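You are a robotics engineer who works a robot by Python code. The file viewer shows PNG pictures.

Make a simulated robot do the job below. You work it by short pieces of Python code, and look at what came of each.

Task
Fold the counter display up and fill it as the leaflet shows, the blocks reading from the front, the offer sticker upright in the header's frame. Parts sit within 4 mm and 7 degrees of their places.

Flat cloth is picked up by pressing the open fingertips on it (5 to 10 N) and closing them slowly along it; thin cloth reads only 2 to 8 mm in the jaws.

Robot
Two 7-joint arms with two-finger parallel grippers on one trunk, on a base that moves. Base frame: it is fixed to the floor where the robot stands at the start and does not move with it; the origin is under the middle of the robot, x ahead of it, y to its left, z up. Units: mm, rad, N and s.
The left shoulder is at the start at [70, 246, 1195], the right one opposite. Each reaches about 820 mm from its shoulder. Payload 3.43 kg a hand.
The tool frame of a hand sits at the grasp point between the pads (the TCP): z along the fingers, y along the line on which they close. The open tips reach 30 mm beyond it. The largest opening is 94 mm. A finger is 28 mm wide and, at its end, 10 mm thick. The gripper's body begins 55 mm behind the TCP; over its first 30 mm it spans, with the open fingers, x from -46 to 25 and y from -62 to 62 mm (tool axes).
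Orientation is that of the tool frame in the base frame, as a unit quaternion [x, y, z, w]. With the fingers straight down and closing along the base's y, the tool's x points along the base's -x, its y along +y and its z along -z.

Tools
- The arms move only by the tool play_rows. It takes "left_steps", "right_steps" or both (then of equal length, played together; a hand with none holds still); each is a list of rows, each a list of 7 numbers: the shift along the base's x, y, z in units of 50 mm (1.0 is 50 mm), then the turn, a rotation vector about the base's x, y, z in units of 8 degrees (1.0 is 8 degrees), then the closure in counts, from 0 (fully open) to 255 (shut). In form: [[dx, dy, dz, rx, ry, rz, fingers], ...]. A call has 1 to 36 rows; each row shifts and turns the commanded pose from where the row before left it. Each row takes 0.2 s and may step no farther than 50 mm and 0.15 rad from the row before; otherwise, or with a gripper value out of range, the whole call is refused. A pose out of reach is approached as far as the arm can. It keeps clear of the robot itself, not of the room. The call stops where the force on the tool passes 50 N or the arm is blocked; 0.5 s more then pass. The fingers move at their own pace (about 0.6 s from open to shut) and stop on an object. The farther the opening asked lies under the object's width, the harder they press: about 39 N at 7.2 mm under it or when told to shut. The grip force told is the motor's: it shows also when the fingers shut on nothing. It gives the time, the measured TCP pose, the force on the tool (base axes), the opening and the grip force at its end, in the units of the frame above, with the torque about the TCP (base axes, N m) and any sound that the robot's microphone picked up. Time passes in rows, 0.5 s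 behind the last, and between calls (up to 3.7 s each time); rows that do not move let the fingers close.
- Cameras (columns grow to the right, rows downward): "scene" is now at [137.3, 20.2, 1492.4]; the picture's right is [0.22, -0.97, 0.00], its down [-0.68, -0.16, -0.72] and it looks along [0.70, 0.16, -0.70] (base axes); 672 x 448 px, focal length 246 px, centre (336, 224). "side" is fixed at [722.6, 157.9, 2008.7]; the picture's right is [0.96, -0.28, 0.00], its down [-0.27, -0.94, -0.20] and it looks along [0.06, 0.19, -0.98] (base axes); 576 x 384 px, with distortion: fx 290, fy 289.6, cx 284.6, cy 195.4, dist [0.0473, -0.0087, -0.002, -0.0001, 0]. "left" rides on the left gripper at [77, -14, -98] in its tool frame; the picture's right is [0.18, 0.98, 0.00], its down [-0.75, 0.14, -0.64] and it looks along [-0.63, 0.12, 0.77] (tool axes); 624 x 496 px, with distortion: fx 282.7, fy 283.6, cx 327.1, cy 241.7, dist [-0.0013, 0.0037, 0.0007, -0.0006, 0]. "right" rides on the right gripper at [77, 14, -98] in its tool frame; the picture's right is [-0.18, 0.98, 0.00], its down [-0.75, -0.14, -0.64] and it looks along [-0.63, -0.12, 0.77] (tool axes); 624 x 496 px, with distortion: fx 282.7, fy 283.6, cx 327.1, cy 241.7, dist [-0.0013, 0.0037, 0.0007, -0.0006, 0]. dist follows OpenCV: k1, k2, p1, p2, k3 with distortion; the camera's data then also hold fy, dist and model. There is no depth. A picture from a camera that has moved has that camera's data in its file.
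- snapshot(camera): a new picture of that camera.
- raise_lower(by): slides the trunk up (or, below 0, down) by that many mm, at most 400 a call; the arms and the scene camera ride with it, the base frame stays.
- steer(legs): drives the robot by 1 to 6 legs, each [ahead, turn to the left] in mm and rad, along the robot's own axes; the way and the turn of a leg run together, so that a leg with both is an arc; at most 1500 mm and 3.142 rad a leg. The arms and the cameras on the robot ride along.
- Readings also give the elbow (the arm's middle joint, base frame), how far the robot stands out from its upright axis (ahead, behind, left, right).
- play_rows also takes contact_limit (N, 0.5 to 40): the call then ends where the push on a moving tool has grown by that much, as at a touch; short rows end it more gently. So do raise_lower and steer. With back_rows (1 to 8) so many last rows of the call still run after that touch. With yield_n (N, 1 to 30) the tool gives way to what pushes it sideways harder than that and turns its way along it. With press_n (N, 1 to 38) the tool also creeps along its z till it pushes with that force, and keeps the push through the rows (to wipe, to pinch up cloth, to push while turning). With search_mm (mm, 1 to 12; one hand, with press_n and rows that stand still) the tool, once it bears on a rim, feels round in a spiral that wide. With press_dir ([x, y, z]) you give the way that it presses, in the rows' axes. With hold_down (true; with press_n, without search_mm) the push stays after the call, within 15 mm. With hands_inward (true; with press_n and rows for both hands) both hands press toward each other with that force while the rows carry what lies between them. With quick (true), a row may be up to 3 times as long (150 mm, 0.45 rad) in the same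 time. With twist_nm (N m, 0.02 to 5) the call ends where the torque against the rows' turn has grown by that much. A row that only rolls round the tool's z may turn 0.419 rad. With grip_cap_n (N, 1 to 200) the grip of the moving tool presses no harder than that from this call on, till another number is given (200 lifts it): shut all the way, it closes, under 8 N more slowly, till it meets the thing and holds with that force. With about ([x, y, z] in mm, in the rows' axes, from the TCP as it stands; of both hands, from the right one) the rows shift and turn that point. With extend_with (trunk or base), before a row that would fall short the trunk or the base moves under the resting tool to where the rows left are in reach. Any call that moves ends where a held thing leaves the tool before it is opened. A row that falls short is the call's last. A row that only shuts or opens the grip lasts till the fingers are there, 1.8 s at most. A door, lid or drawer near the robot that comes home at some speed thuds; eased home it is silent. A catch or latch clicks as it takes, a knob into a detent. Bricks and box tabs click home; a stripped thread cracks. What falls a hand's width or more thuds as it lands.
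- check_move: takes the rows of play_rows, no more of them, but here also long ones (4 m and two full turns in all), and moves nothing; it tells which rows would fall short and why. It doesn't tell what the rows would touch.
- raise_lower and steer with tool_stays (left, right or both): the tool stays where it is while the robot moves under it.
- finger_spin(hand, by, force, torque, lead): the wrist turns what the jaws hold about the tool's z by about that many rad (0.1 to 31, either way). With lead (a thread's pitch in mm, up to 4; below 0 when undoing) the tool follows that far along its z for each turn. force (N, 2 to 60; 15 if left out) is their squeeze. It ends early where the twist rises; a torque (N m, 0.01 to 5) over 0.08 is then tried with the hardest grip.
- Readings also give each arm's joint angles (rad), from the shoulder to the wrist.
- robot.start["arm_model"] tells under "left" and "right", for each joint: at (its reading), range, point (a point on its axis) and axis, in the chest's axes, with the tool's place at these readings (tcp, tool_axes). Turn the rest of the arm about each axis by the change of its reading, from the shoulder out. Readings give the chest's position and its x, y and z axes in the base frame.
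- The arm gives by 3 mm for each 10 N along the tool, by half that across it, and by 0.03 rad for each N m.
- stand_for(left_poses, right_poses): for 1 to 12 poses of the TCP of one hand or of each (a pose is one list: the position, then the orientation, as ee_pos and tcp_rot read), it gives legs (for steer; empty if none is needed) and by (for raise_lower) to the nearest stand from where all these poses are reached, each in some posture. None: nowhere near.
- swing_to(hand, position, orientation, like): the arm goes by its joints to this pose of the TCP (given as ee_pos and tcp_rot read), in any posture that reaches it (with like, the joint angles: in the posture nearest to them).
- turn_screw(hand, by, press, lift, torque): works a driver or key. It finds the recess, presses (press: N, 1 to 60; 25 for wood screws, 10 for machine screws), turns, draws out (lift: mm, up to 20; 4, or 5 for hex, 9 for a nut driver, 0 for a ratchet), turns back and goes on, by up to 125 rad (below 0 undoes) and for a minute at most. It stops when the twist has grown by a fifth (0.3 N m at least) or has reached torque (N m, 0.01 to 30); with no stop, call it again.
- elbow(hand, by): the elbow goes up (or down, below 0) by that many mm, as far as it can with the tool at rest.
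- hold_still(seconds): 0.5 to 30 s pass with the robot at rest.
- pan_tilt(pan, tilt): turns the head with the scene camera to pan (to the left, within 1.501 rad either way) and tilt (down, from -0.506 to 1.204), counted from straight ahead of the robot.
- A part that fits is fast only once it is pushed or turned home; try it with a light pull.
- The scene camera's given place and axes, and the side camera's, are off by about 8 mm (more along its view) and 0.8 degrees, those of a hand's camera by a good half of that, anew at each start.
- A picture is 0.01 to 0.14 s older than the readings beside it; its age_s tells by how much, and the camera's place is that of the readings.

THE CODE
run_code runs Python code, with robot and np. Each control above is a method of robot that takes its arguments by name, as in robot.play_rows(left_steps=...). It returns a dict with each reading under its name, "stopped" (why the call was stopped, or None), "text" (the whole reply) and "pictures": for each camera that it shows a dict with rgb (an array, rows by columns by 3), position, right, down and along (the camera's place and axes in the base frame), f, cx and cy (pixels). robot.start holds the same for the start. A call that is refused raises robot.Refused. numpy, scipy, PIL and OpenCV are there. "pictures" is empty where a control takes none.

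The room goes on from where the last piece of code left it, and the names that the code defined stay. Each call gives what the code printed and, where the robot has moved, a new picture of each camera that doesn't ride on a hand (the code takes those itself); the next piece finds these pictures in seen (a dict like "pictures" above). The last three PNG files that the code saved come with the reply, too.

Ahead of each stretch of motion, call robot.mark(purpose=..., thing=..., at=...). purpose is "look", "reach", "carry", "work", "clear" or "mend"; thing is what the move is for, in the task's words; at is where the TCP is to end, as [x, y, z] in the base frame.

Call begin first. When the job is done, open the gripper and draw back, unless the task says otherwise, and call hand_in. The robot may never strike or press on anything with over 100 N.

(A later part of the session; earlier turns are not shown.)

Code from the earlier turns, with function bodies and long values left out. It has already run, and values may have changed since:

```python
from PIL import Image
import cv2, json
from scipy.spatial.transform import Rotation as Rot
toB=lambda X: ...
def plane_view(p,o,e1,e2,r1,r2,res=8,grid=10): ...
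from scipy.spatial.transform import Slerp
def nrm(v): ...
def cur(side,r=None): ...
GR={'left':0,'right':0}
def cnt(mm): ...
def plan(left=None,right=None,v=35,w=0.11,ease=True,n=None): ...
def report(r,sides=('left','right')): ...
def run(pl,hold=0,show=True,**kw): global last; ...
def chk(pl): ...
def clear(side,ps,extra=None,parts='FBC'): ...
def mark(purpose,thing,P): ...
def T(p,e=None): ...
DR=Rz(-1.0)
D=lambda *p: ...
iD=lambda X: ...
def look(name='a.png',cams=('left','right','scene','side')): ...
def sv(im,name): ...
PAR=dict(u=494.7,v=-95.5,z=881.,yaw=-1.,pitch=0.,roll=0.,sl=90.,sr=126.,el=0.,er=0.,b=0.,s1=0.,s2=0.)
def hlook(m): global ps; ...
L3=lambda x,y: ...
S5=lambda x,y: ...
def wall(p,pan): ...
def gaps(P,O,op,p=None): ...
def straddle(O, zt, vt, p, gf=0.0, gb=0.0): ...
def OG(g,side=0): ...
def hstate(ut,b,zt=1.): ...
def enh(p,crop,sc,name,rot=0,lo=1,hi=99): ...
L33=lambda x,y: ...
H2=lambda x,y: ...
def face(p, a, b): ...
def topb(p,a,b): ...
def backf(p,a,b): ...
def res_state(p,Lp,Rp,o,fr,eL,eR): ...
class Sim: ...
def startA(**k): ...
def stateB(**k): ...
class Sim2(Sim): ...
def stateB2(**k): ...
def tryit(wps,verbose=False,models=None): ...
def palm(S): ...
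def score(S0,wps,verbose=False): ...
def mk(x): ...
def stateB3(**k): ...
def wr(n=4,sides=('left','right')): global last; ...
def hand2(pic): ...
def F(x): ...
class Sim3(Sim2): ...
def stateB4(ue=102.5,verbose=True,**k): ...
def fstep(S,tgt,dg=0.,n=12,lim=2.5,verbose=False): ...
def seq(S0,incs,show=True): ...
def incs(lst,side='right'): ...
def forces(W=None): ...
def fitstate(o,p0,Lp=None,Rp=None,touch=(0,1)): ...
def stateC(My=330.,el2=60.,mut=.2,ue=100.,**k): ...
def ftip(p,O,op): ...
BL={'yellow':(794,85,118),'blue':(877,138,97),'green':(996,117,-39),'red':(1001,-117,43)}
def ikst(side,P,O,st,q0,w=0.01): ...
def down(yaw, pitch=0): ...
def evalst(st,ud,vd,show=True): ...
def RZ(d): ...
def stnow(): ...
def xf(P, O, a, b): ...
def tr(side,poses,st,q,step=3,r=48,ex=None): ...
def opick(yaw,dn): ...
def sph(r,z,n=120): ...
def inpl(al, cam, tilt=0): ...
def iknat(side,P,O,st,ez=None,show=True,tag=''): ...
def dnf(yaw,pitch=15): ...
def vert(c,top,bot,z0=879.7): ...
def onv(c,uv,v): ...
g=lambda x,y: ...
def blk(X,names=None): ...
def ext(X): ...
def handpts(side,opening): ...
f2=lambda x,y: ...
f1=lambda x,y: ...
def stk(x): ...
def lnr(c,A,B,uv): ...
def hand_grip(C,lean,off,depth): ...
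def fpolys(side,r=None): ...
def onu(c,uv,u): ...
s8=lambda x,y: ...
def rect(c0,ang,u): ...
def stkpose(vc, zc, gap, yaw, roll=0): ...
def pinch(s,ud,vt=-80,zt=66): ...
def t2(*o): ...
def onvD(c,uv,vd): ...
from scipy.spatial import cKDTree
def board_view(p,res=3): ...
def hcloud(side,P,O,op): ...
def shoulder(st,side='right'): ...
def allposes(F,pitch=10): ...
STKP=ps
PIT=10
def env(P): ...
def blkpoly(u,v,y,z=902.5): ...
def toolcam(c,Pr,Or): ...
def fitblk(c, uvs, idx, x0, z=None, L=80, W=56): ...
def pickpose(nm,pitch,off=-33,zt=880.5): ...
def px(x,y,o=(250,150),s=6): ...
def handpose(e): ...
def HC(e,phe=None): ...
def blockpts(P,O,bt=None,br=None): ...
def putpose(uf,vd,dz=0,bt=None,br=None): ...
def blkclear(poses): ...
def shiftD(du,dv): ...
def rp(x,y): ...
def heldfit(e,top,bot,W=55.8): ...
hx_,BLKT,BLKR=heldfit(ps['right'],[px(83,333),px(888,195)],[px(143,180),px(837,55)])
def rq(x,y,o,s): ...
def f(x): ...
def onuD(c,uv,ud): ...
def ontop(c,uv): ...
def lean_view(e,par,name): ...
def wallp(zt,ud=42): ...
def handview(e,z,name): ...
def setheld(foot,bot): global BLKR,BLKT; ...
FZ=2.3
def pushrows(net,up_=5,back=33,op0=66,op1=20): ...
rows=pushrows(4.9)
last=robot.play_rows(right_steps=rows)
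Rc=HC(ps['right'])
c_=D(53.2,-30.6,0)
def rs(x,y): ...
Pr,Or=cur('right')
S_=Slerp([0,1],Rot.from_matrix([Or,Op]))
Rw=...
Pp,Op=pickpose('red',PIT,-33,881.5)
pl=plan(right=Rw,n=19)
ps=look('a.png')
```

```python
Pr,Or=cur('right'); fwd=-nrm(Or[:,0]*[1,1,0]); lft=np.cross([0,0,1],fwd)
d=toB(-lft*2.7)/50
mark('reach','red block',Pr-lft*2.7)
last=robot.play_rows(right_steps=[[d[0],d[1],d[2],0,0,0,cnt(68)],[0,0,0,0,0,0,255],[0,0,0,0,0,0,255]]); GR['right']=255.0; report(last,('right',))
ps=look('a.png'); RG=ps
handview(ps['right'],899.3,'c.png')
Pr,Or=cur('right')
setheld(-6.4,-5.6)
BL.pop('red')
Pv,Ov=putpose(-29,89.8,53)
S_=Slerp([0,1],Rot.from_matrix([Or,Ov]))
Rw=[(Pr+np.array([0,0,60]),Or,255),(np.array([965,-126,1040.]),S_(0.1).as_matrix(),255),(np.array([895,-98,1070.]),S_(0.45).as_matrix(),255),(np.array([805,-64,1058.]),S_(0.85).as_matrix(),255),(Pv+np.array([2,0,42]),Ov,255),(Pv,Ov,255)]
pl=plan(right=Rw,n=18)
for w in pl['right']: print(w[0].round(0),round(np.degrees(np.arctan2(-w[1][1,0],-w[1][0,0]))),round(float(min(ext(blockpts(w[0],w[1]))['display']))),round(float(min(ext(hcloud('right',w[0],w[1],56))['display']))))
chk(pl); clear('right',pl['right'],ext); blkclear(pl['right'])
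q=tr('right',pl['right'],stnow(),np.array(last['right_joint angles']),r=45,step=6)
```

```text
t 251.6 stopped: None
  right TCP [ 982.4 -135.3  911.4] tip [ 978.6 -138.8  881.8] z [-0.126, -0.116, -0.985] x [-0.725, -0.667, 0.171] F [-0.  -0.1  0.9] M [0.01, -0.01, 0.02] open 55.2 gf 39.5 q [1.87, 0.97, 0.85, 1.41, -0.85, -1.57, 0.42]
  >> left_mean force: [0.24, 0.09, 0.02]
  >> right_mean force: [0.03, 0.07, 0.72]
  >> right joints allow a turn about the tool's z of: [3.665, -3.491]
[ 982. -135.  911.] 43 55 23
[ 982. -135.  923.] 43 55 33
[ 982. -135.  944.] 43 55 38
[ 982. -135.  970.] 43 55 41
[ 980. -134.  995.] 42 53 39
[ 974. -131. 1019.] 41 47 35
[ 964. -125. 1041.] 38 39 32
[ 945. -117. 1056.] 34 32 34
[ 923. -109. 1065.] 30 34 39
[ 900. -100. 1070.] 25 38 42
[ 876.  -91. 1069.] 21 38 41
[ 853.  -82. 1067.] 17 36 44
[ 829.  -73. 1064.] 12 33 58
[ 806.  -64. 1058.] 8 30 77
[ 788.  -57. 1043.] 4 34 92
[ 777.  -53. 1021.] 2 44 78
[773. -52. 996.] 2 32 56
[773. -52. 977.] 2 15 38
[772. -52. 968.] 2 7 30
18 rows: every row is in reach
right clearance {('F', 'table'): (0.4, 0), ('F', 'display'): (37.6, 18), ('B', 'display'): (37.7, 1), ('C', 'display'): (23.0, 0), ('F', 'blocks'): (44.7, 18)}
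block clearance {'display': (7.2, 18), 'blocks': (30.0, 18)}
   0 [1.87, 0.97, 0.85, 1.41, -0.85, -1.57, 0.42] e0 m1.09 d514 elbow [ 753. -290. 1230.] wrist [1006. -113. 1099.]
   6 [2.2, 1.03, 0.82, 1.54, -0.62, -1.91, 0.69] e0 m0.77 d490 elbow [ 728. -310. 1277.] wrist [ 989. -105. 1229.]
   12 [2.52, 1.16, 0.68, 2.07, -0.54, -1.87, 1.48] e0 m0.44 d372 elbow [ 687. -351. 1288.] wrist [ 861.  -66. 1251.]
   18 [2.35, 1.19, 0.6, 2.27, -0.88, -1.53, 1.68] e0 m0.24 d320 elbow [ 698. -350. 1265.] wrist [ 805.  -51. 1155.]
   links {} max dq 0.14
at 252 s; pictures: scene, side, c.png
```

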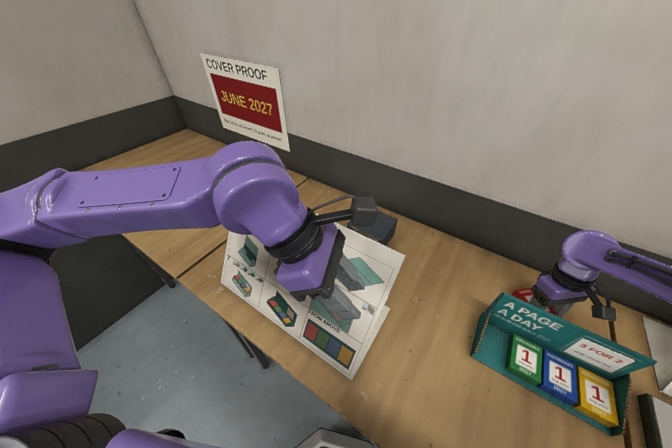

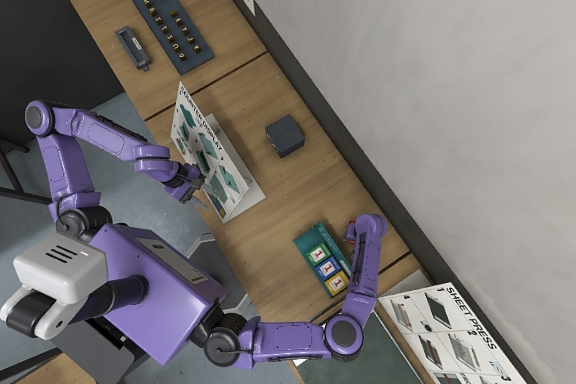

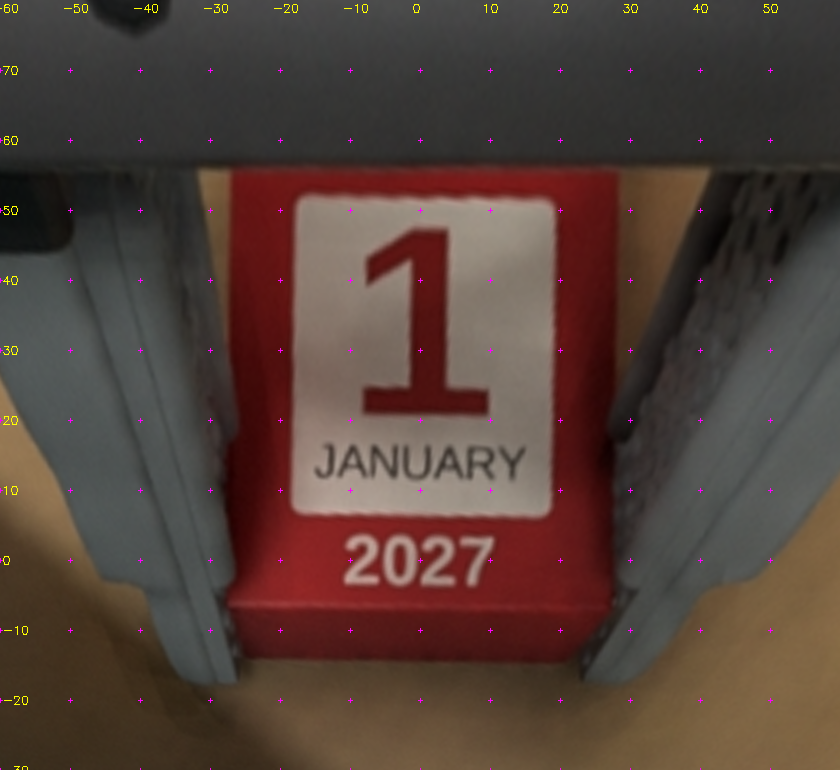

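```python
mark('carry','red block',putpose(-29,90.3)[0])
run(pl)
ps=look('a.png'); RH=ps
Rc=HC(ps['right']); Pr,Or=handpose(ps['right'])
sv(plane_view(Rc,D(0,0,FZ),-DR[:,1],DR[:,0],(-170,130),(-40,120),res=5,grid=10),'c.png')
Image.fromarray(ps['right']['rgb'][::-1,::-1]).resize((1248,992),Image.BICUBIC).save('b.png')
print('foot',iD(Pr+Or@BLKT),'cam',iD(Rc['position']))
```

```text
t 255.7 stopped: None
  left TCP [ 623.4  221.9 1162.4] tip [ 629.4  207.1 1137. ] z [0.203, -0.492, -0.847] x [0.318, -0.785, 0.532] F [-0.3  0.5  0.8] M [-0.01, 0.03, -0.01] open 35.4 gf 0.0 q [1.88, 0.98, 1.74, 2.36, 1.67, 1.41, -0.55]
  right TCP [772.2 -54.7 968.4] tip [767.  -54.9 938.8] z [-0.171, -0.006, -0.985] x [-0.985, -0.031, 0.171] F [ 0.7 -0.5 -1. ] M [-0.04, 0.01, -0.02] open 55.2 gf 38.4 q [2.33, 1.21, 0.63, 2.27, -0.88, -1.55, 1.69]
  >> right joints allow a turn about the tool's z of: [2.967, -4.712]
foot [-29.3  87.5  55.7] cam [-74.5  98.6 192.2]
at 256 s; pictures: scene, side, c.png, b.png
```

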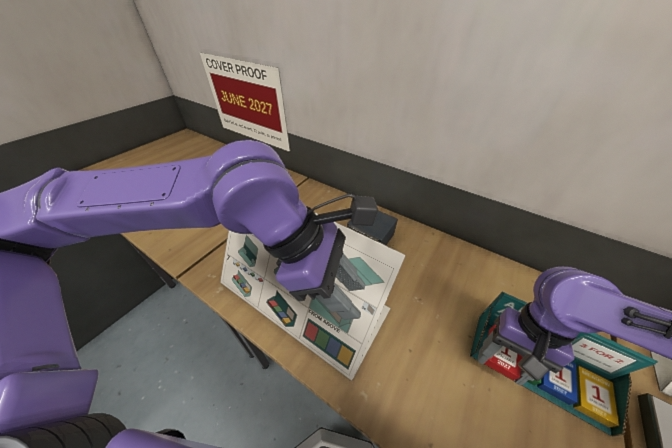

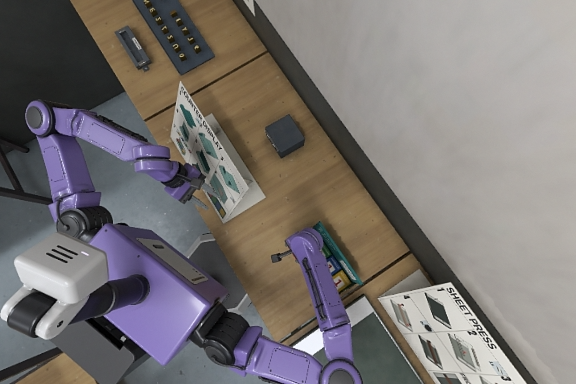

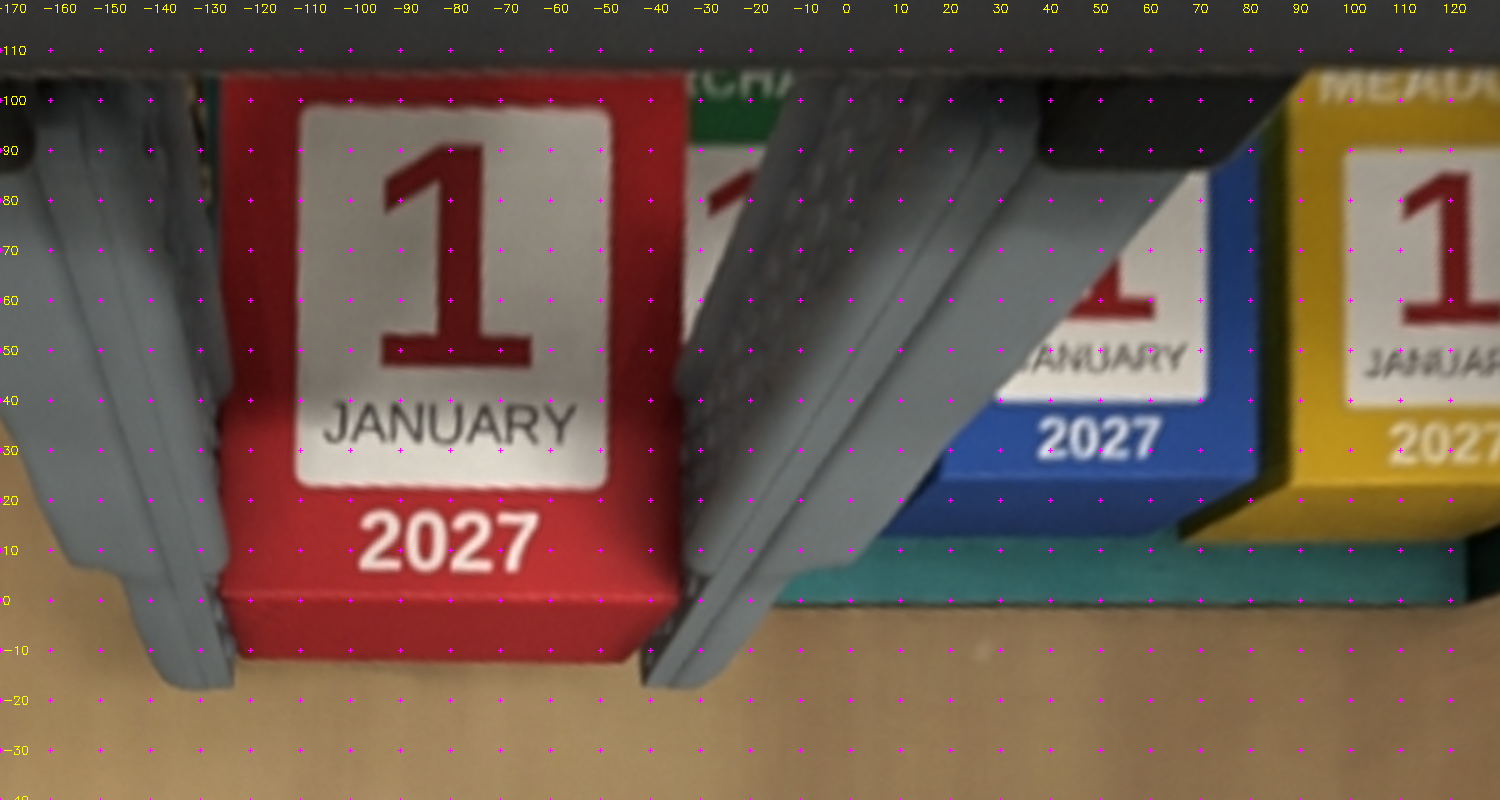

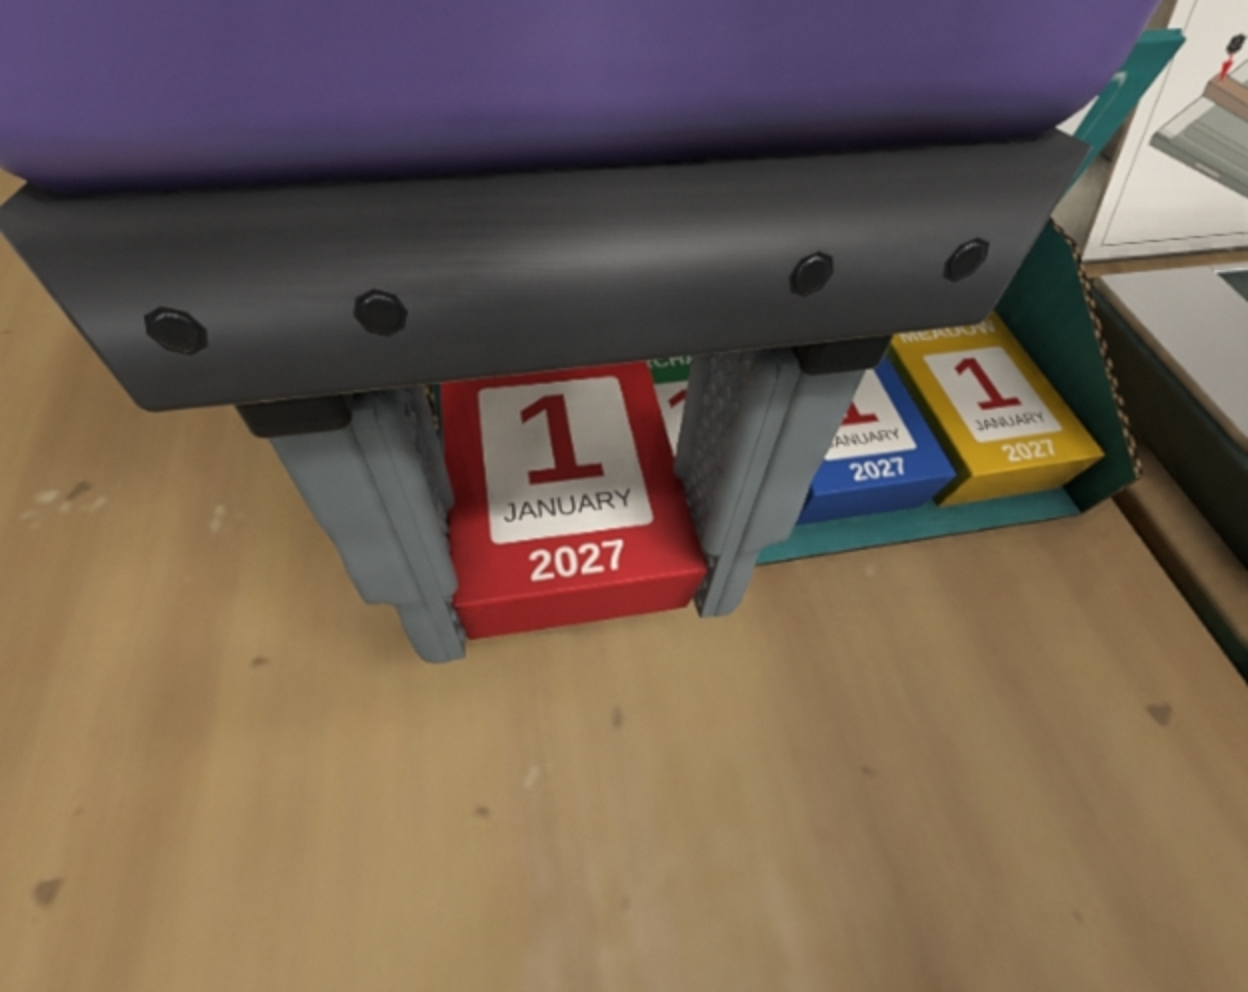

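```python
shiftD(-0.4,-0.9)
Pt,Ot=putpose(-30,90.1,0.7)
Ot=Rot.from_euler('z',0.4,degrees=True).as_matrix()@Ot; Pt=D(-30,90.1,FZ+0.7)-Ot@BLKT
Pr,Or=cur('right'); print(np.degrees(Rot.from_matrix(Ot@Or.T).as_rotvec()))
pl=plan(right=[(Pr+(Pt-Pr)*np.array([1,0.7,0.35]),Ot,255),(Pt,Ot,255)],n=9)
mark('carry','red block',Pt)
run(pl,hold=1)
ps=look('a.png')
Rc=HC(ps['right']); Pr,Or=handpose(ps['right'])
sv(plane_view(Rc,D(0,0,FZ),-DR[:,1],DR[:,0],(-170,130),(-40,120),res=5,grid=10),'c.png')
print('foot',iD(Pr+Or@BLKT),'tip',iD(Pr+Or[:,2]*30),'cam',iD(Rc['position']))
```

```text
[-0.  -0.   0.3]
t 257.9 stopped: None
  left TCP [ 623.5  222.3 1162.3] tip [ 629.6  207.5 1136.9] z [0.203, -0.492, -0.847] x [0.318, -0.785, 0.532] F [ 0.4 -0.   0.6] M [-0.02, -0.0, 0.02] open 35.4 gf 0.0 q [1.87, 0.98, 1.74, 2.36, 1.67, 1.4, -0.55]
  right TCP [773.2 -52.  915.8] tip [768.  -52.3 886.3] z [-0.173, -0.008, -0.985] x [-0.984, -0.039, 0.174] F [-0.1  0.2 -1.4] M [-0.05, 0.05, -0.02] open 55.2 gf 38.4 q [2.15, 1.15, 0.64, 2.22, -1.05, -1.39, 1.64]
  >> right joints allow a turn about the tool's z of: [3.142, -4.712]
foot [-27.9  91.    3.2] tip [-21.5  91.    8.8] cam [-72.8 101.8 139.8]
at 258 s; pictures: scene, side, c.png
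```

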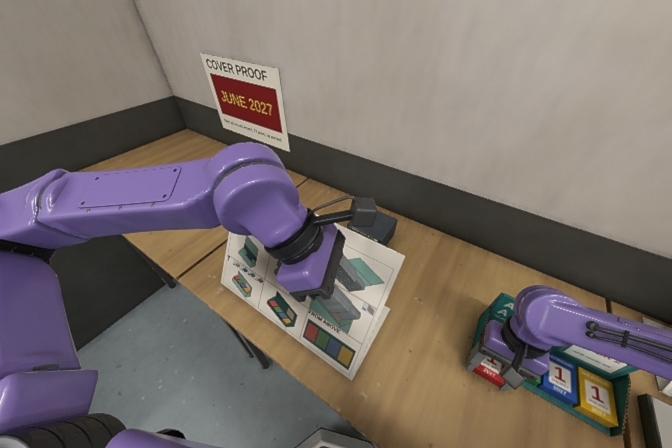

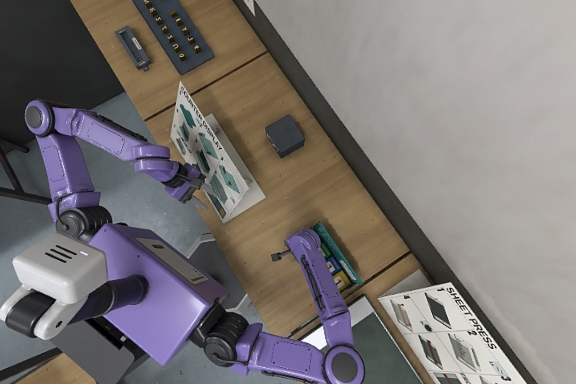

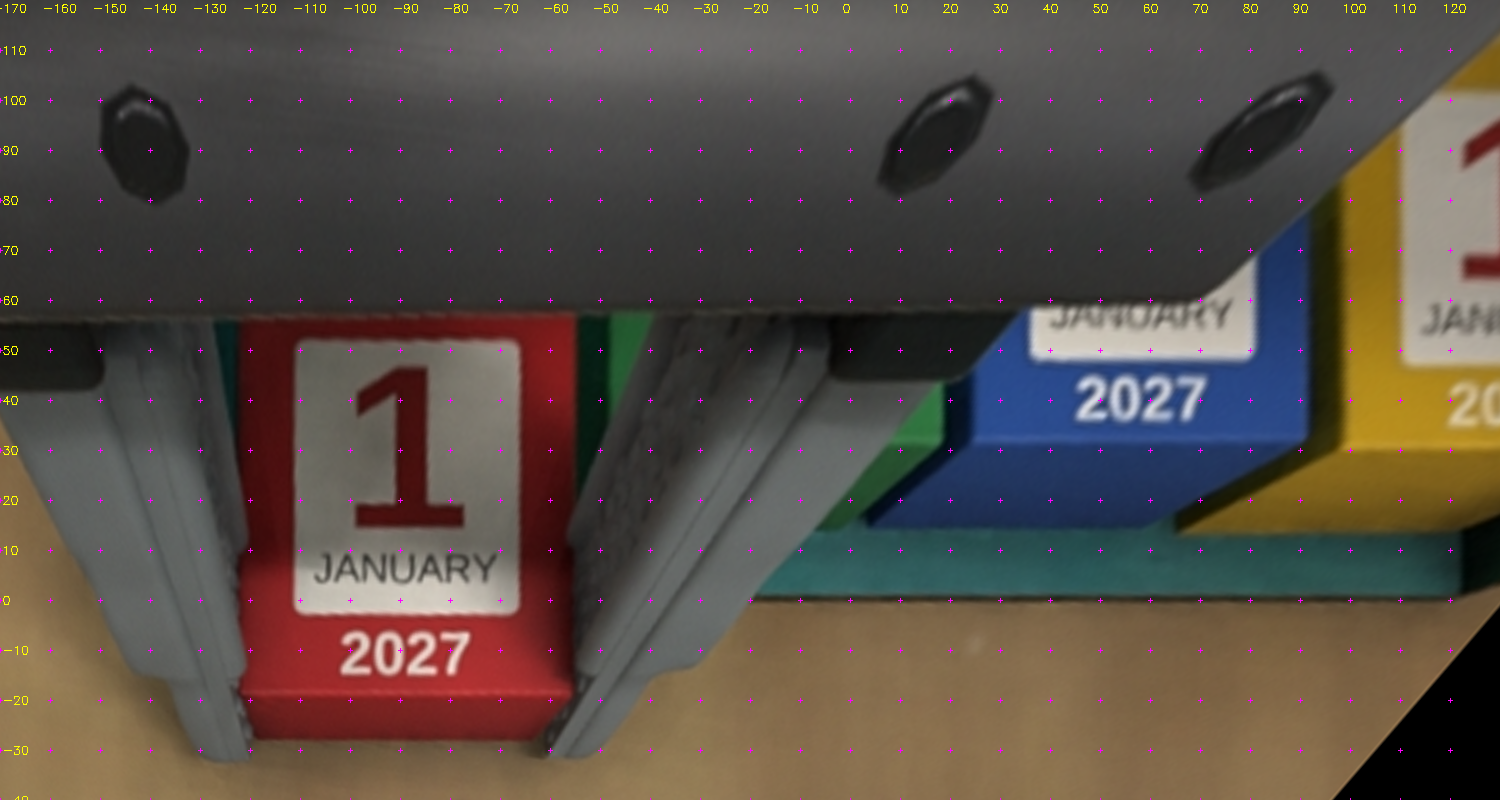

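```python
mark('carry','red block',Pr-np.array([0,0,0.9]))
last=robot.play_rows(right_steps=[[0,0,-0.9/50,0,0,0,255]]); report(last,('right',))
rows=pushrows(16.2,up_=5.3)
mark('work','red block',Pr+DR[:,0]*16.2+np.array([0,0,4.4]))
last=robot.play_rows(right_steps=rows); GR['right']=cnt(20); report(last,('right',))
ps=look('a.png'); RF=ps
Rc=HC(ps['right']); Pr,Or=handpose(ps['right'])
sv(plane_view(Rc,D(0,0,FZ),-DR[:,1],DR[:,0],(-170,130),(-40,120),res=5,grid=10),'c.png')
print('tip',iD(Pr+Or[:,2]*30), 'cam',iD(Rc['position']))
```

```text
t 258.2 stopped: None
  right TCP [773.1 -52.2 915.7] tip [767.9 -52.4 886.2] z [-0.173, -0.008, -0.985] x [-0.984, -0.039, 0.174] F [-0.2  0.1 -1. ] M [0.02, 0.01, 0.01] open 55.2 gf 39.1 q [2.15, 1.15, 0.64, 2.23, -1.05, -1.39, 1.64]
  >> right joints allow a turn about the tool's z of: [3.142, -4.712]
t 262.2 stopped: None
  right TCP [788.9 -50.9 919.4] tip [783.7 -51.1 889.9] z [-0.173, -0.008, -0.985] x [-0.984, -0.039, 0.174] F [-0.3  0.5  0.4] M [0.01, -0.01, -0.01] open 20.2 gf 0.0 q [2.16, 1.13, 0.65, 2.17, -1.0, -1.4, 1.6]
  >> right joints allow a turn about the tool's z of: [3.142, -4.712]
tip [-5.8 91.7 12.4] cam [-57.1 102.5 143.4]
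at 262 s; pictures: scene, side, c.png
```

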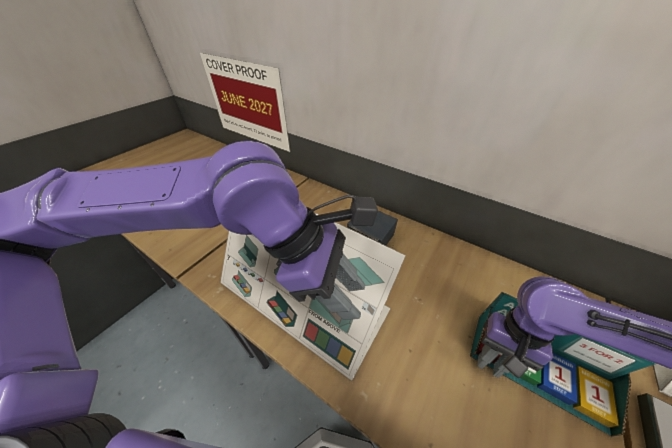

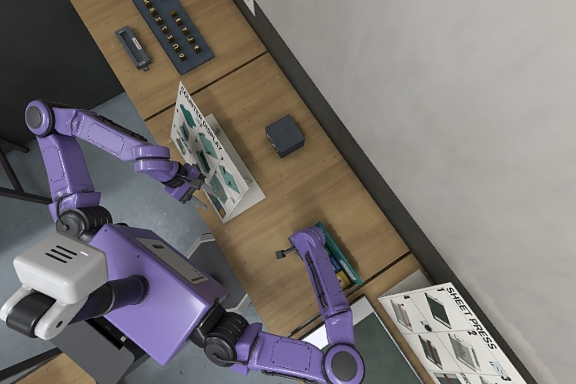

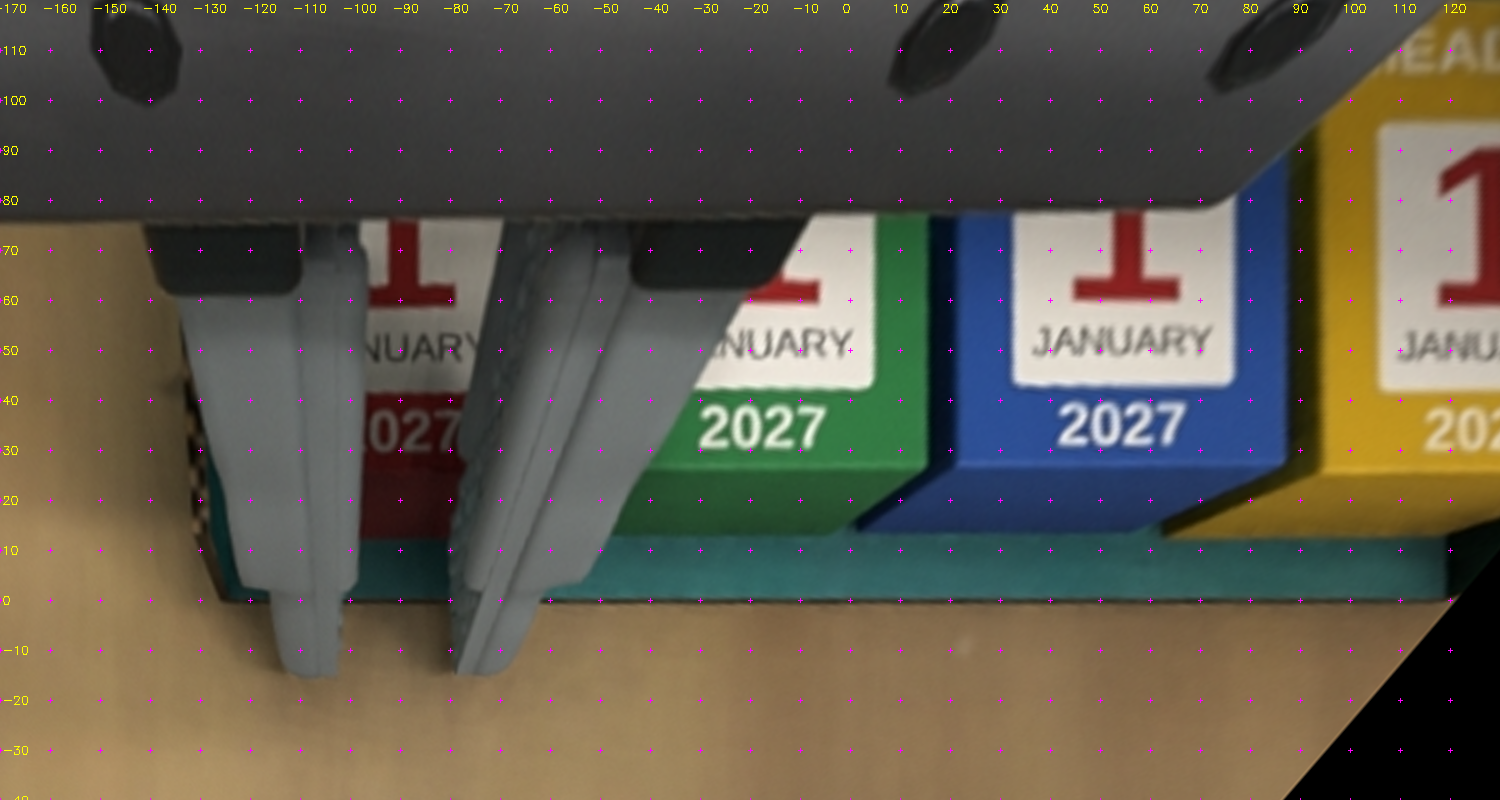

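```python
c_=D(52.5,90.7,0); BL['red']=(c_[0],c_[1],PAR['yaw'])
Pr,Or=cur('right'); Pl,Ol=cur('left')
Oe=DR@down(0,-4); Pe=np.array([762,15,1095.])
S_=Slerp([0,1],Rot.from_matrix([Or,Oe]))
Rw=[(Pr+np.array([-14,0,32]),Or,cnt(20)),(np.array([766,-32,1020.]),S_(0.5).as_matrix(),cnt(50)),(Pe,Oe,0)]
pl=plan(right=Rw,n=10)
gl=np.r_[[GR['left']]*3,np.linspace(GR['left'],cnt(80),8)]
pl['left']=[(Pl,Ol,g_) for g_ in gl]
chk(pl); clear('right',pl['right'][1:],ext); clear('left',pl['left'],ext)
print(cKDTree(hcloud('left',Pl,Ol,80)).query(hcloud('right',Pe,Oe,94))[0].min())
q=tr('right',pl['right'],stnow(),np.array(last['right_joint angles']),r=45,step=5)
```

```text
10 rows: every row is in reach
right clearance {('F', 'table'): (17.7, 0), ('F', 'blocks'): (7.2, 0), ('F', 'display'): (9.5, 0), ('B', 'display'): (44.4, 0)}
left clearance {('F', 'board'): (41.3, 10), ('F', 'gus'): (53.8, 10)}
153.11819277608632
   0 [2.15, 1.13, 0.65, 2.17, -1.01, -1.39, 1.6] e0 m0.35 d347 elbow [ 717. -333. 1253.] wrist [ 822.  -49. 1107.]
   5 [2.42, 1.16, 0.7, 2.3, -0.78, -1.61, 1.78] e0 m0.21 d311 elbow [ 695. -345. 1281.] wrist [ 790.  -33. 1202.]
   10 [2.53, 0.95, 0.84, 2.23, -0.52, -1.66, 1.87] e0 m0.28 d331 elbow [ 698. -307. 1337.] wrist [ 775.   15. 1285.]
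   links {} max dq 0.07
at 262 s; pictures: scene, side
```

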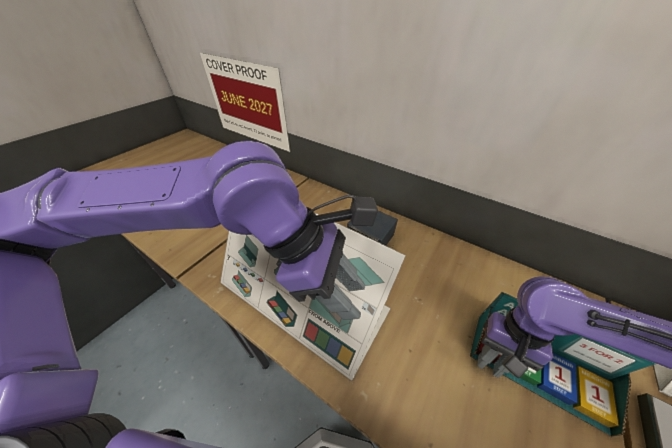

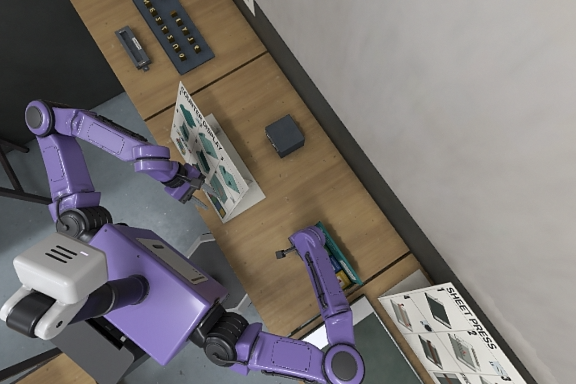

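```python
mark('clear','counter display',Pe)
run(pl)
ps=look('a.png'); FIN=ps
Rc=HC(ps['right']); Sc=T(ps['scene'])
Image.fromarray(ps['right']['rgb'][::-1,::-1]).resize((1248,992),Image.BICUBIC).save('a.png')
sv(plane_view(Rc,D(0,0,FZ+22.5),-DR[:,1],DR[:,0],(-150,150),(-30,130),res=5,grid=10),'b.png')
Image.fromarray(ps['scene']['rgb'][280:448,450:672]).resize((222*6,168*6),Image.BICUBIC).save('c.png')
print('cam',iD(Rc['position']))
```

```text
t 264.8 stopped: None
  left TCP [ 623.5  222.3 1162.4] tip [ 629.5  207.5 1137. ] z [0.201, -0.491, -0.848] x [0.319, -0.785, 0.531] F [ 0.4  0.5 -0.6] M [-0.05, 0.0, -0.01] open 79.8 gf 0.2 q [1.87, 0.98, 1.74, 2.36, 1.67, 1.41, -0.55]
  right TCP [ 763.    14.  1097.1] tip [ 760.9   14.  1067.2] z [-0.069, -0.002, -0.998] x [-0.997, -0.033, 0.069] F [0.2 0.7 0.1] M [-0.02, 0.01, 0.0] open 94.2 gf 0.0 q [2.54, 0.96, 0.85, 2.23, -0.52, -1.67, 1.88]
  >> left joints allow a turn about the tool's z of: [2.443, -3.491]
  >> right joints allow a turn about the tool's z of: [1.571, -5.76]
cam [-91.3 168.4 314.6]
at 265 s; pictures: scene, side, a.png, b.png, c.png
```

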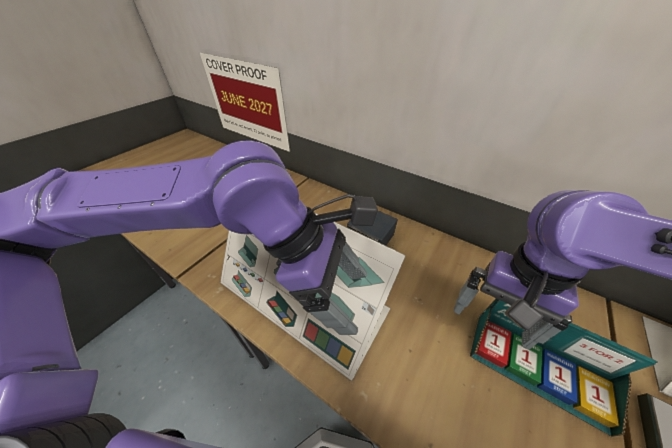

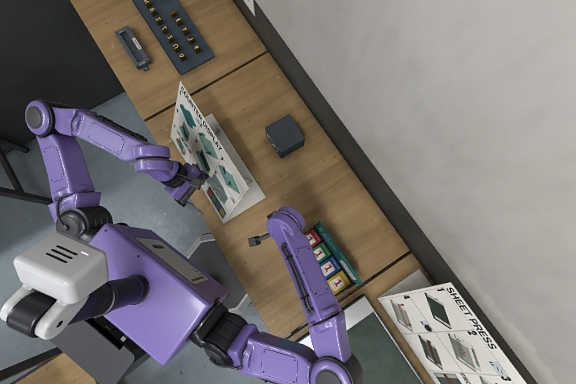

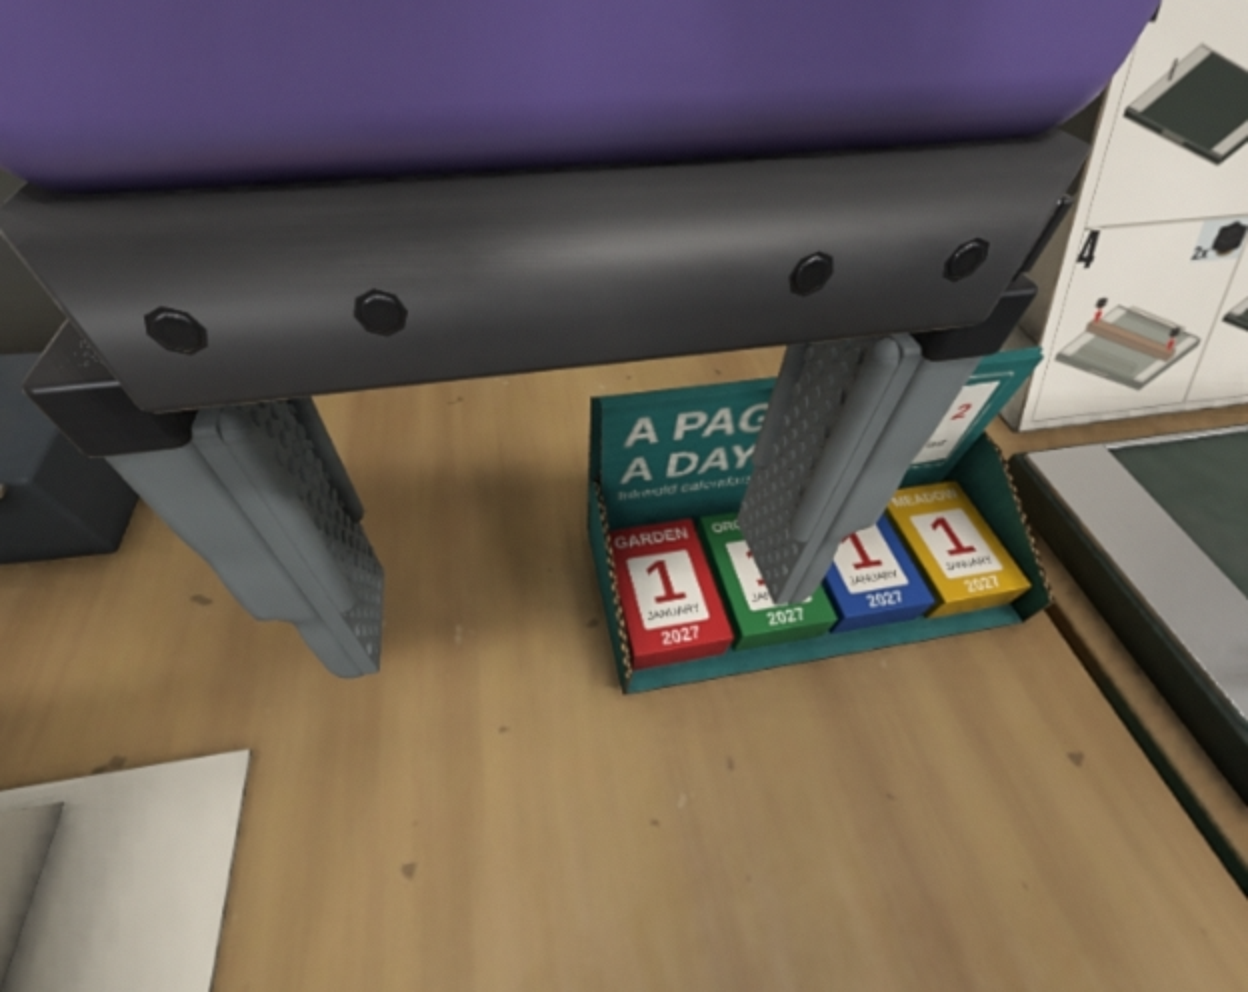

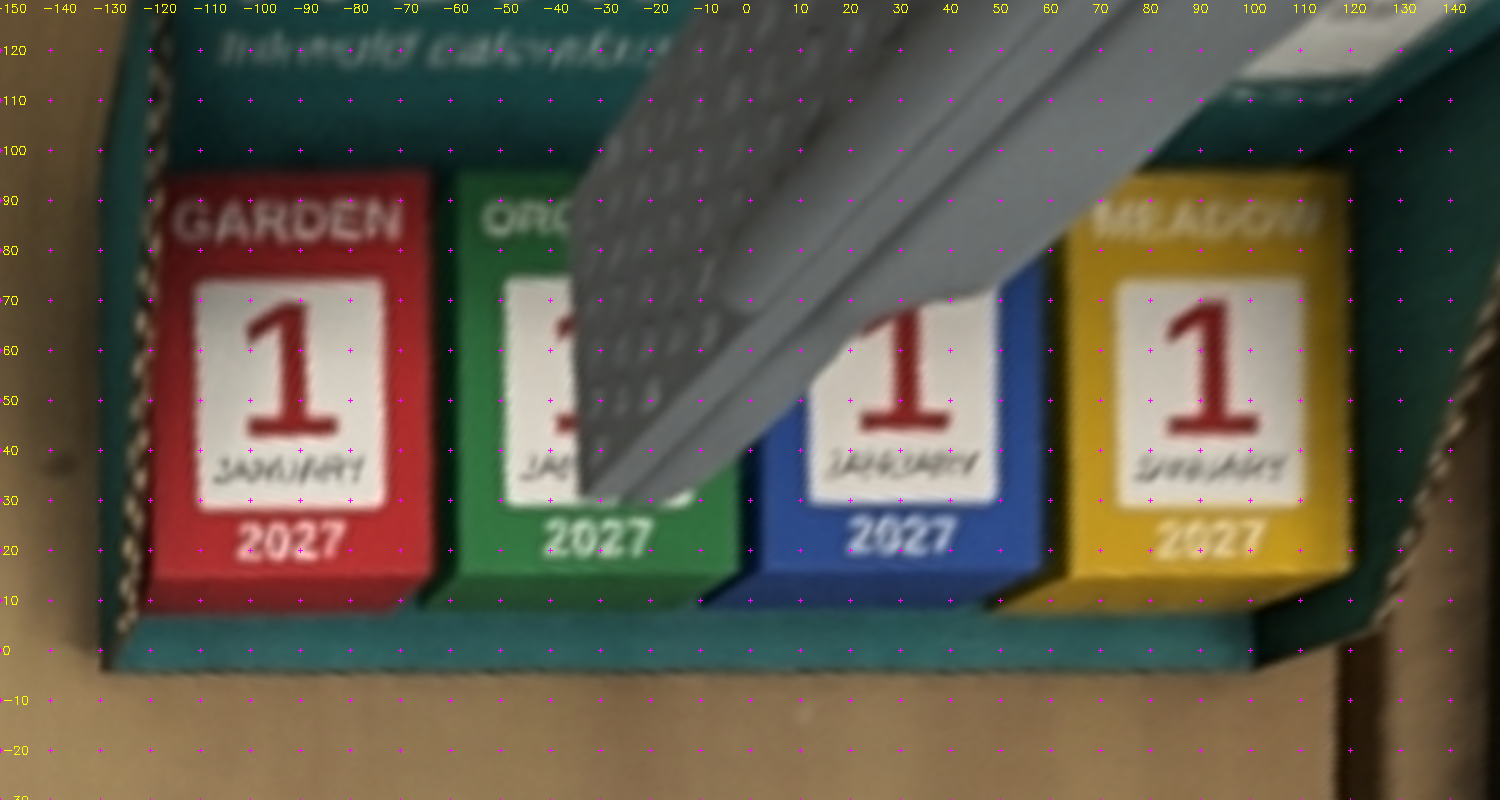

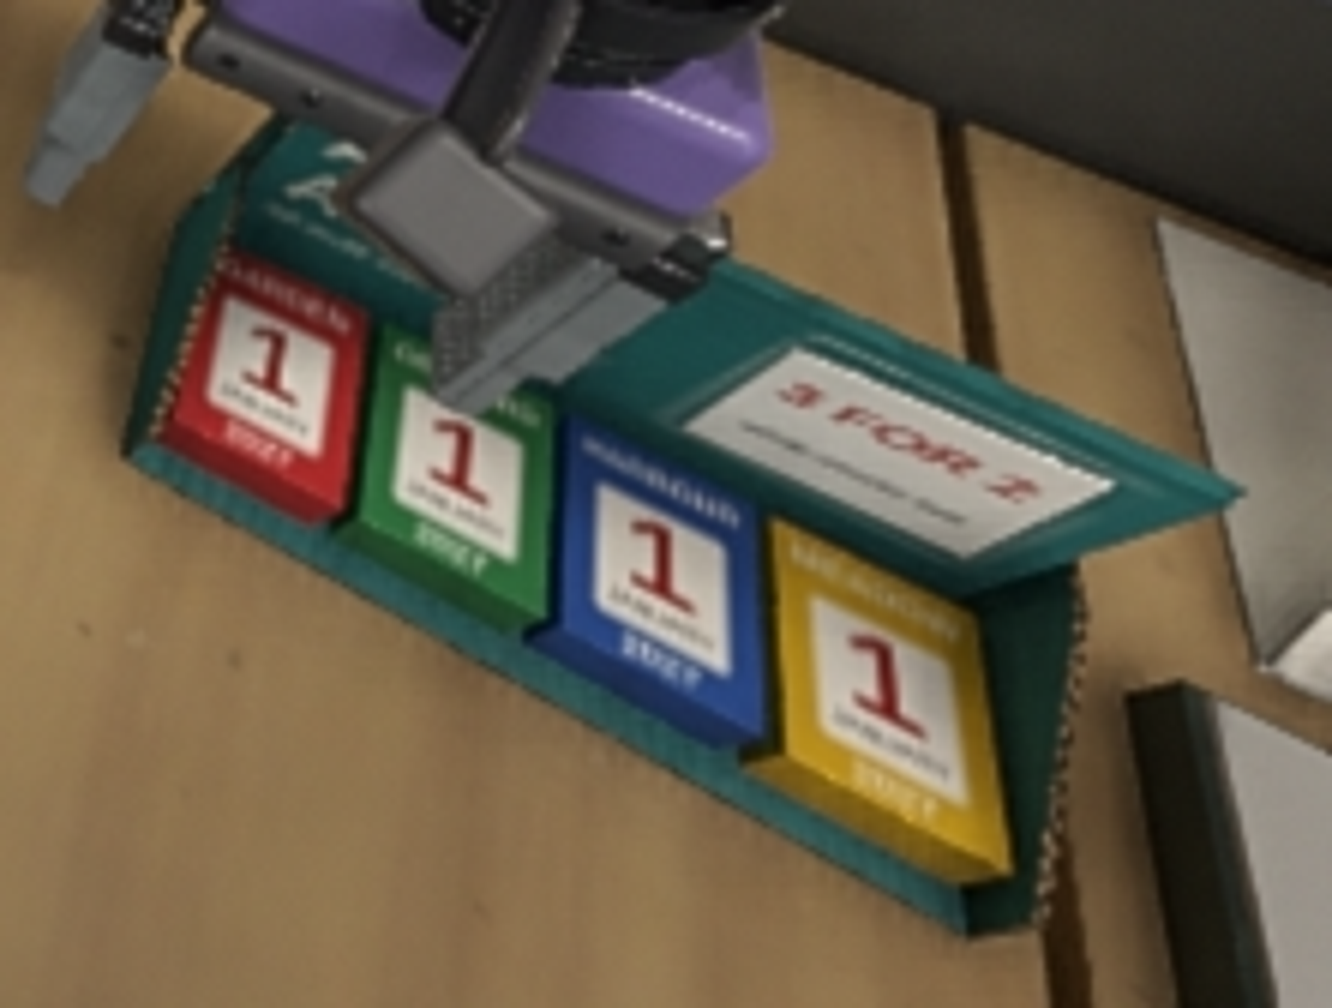

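```python
a=robot.start['pictures']['side']['rgb']; b=ps['side']['rgb']
Image.fromarray(np.vstack([a,b])).resize((1152,1536),Image.BICUBIC).save('a.png')
g=lambda x:cv2.cvtColor(np.ascontiguousarray(x),cv2.COLOR_RGB2GRAY).astype(np.float32)
for nm,(x0,y0,x1,y1) in {'dispenser':(258,108,312,162),'leaflet':(170,78,235,150),'press leaflet':(400,275,470,345),'type tray':(135,5,215,78)}.items():
    print(nm,np.round(cv2.phaseCorrelate(g(a[y0:y1,x0:x1]),g(b[y0:y1,x0:x1]))[0],2))
```

```text
dispenser [0.1 0.1]
leaflet [ 0.1 -0.1]
press leaflet [0. 0.]
type tray [0.  0.5]
at 265 s; pictures: a.png
```

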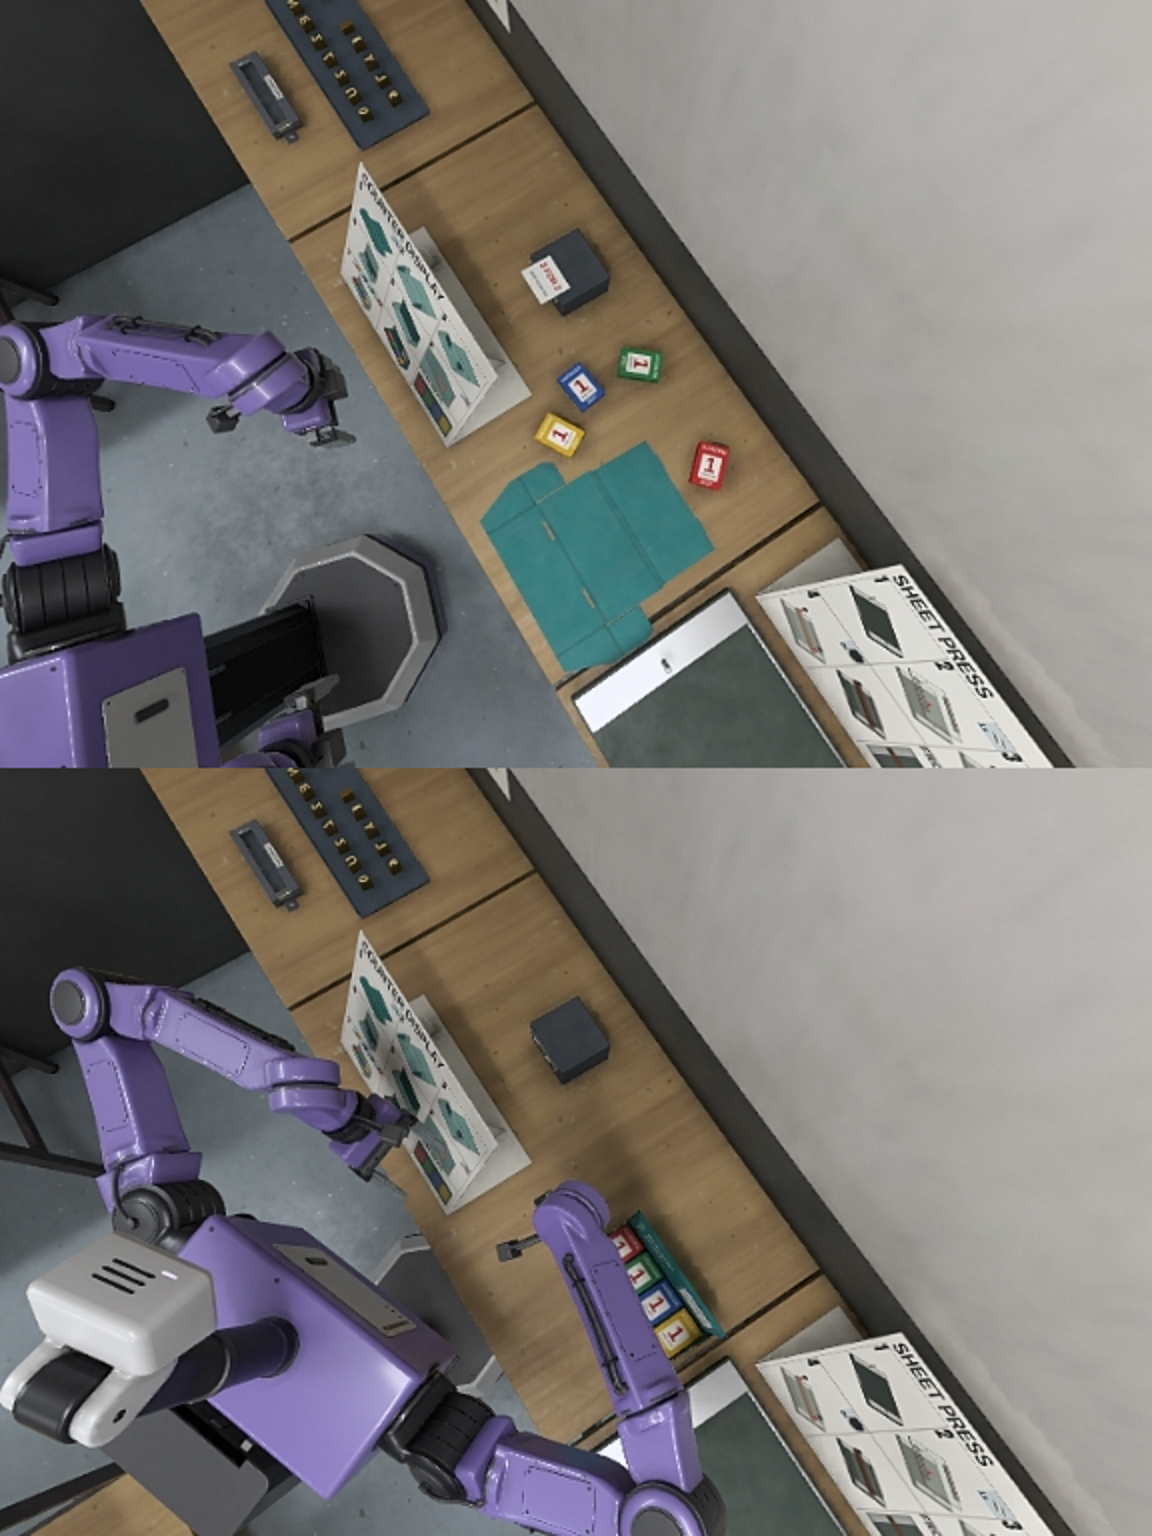

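Request:
hand_in()

```text
Handed in.
```

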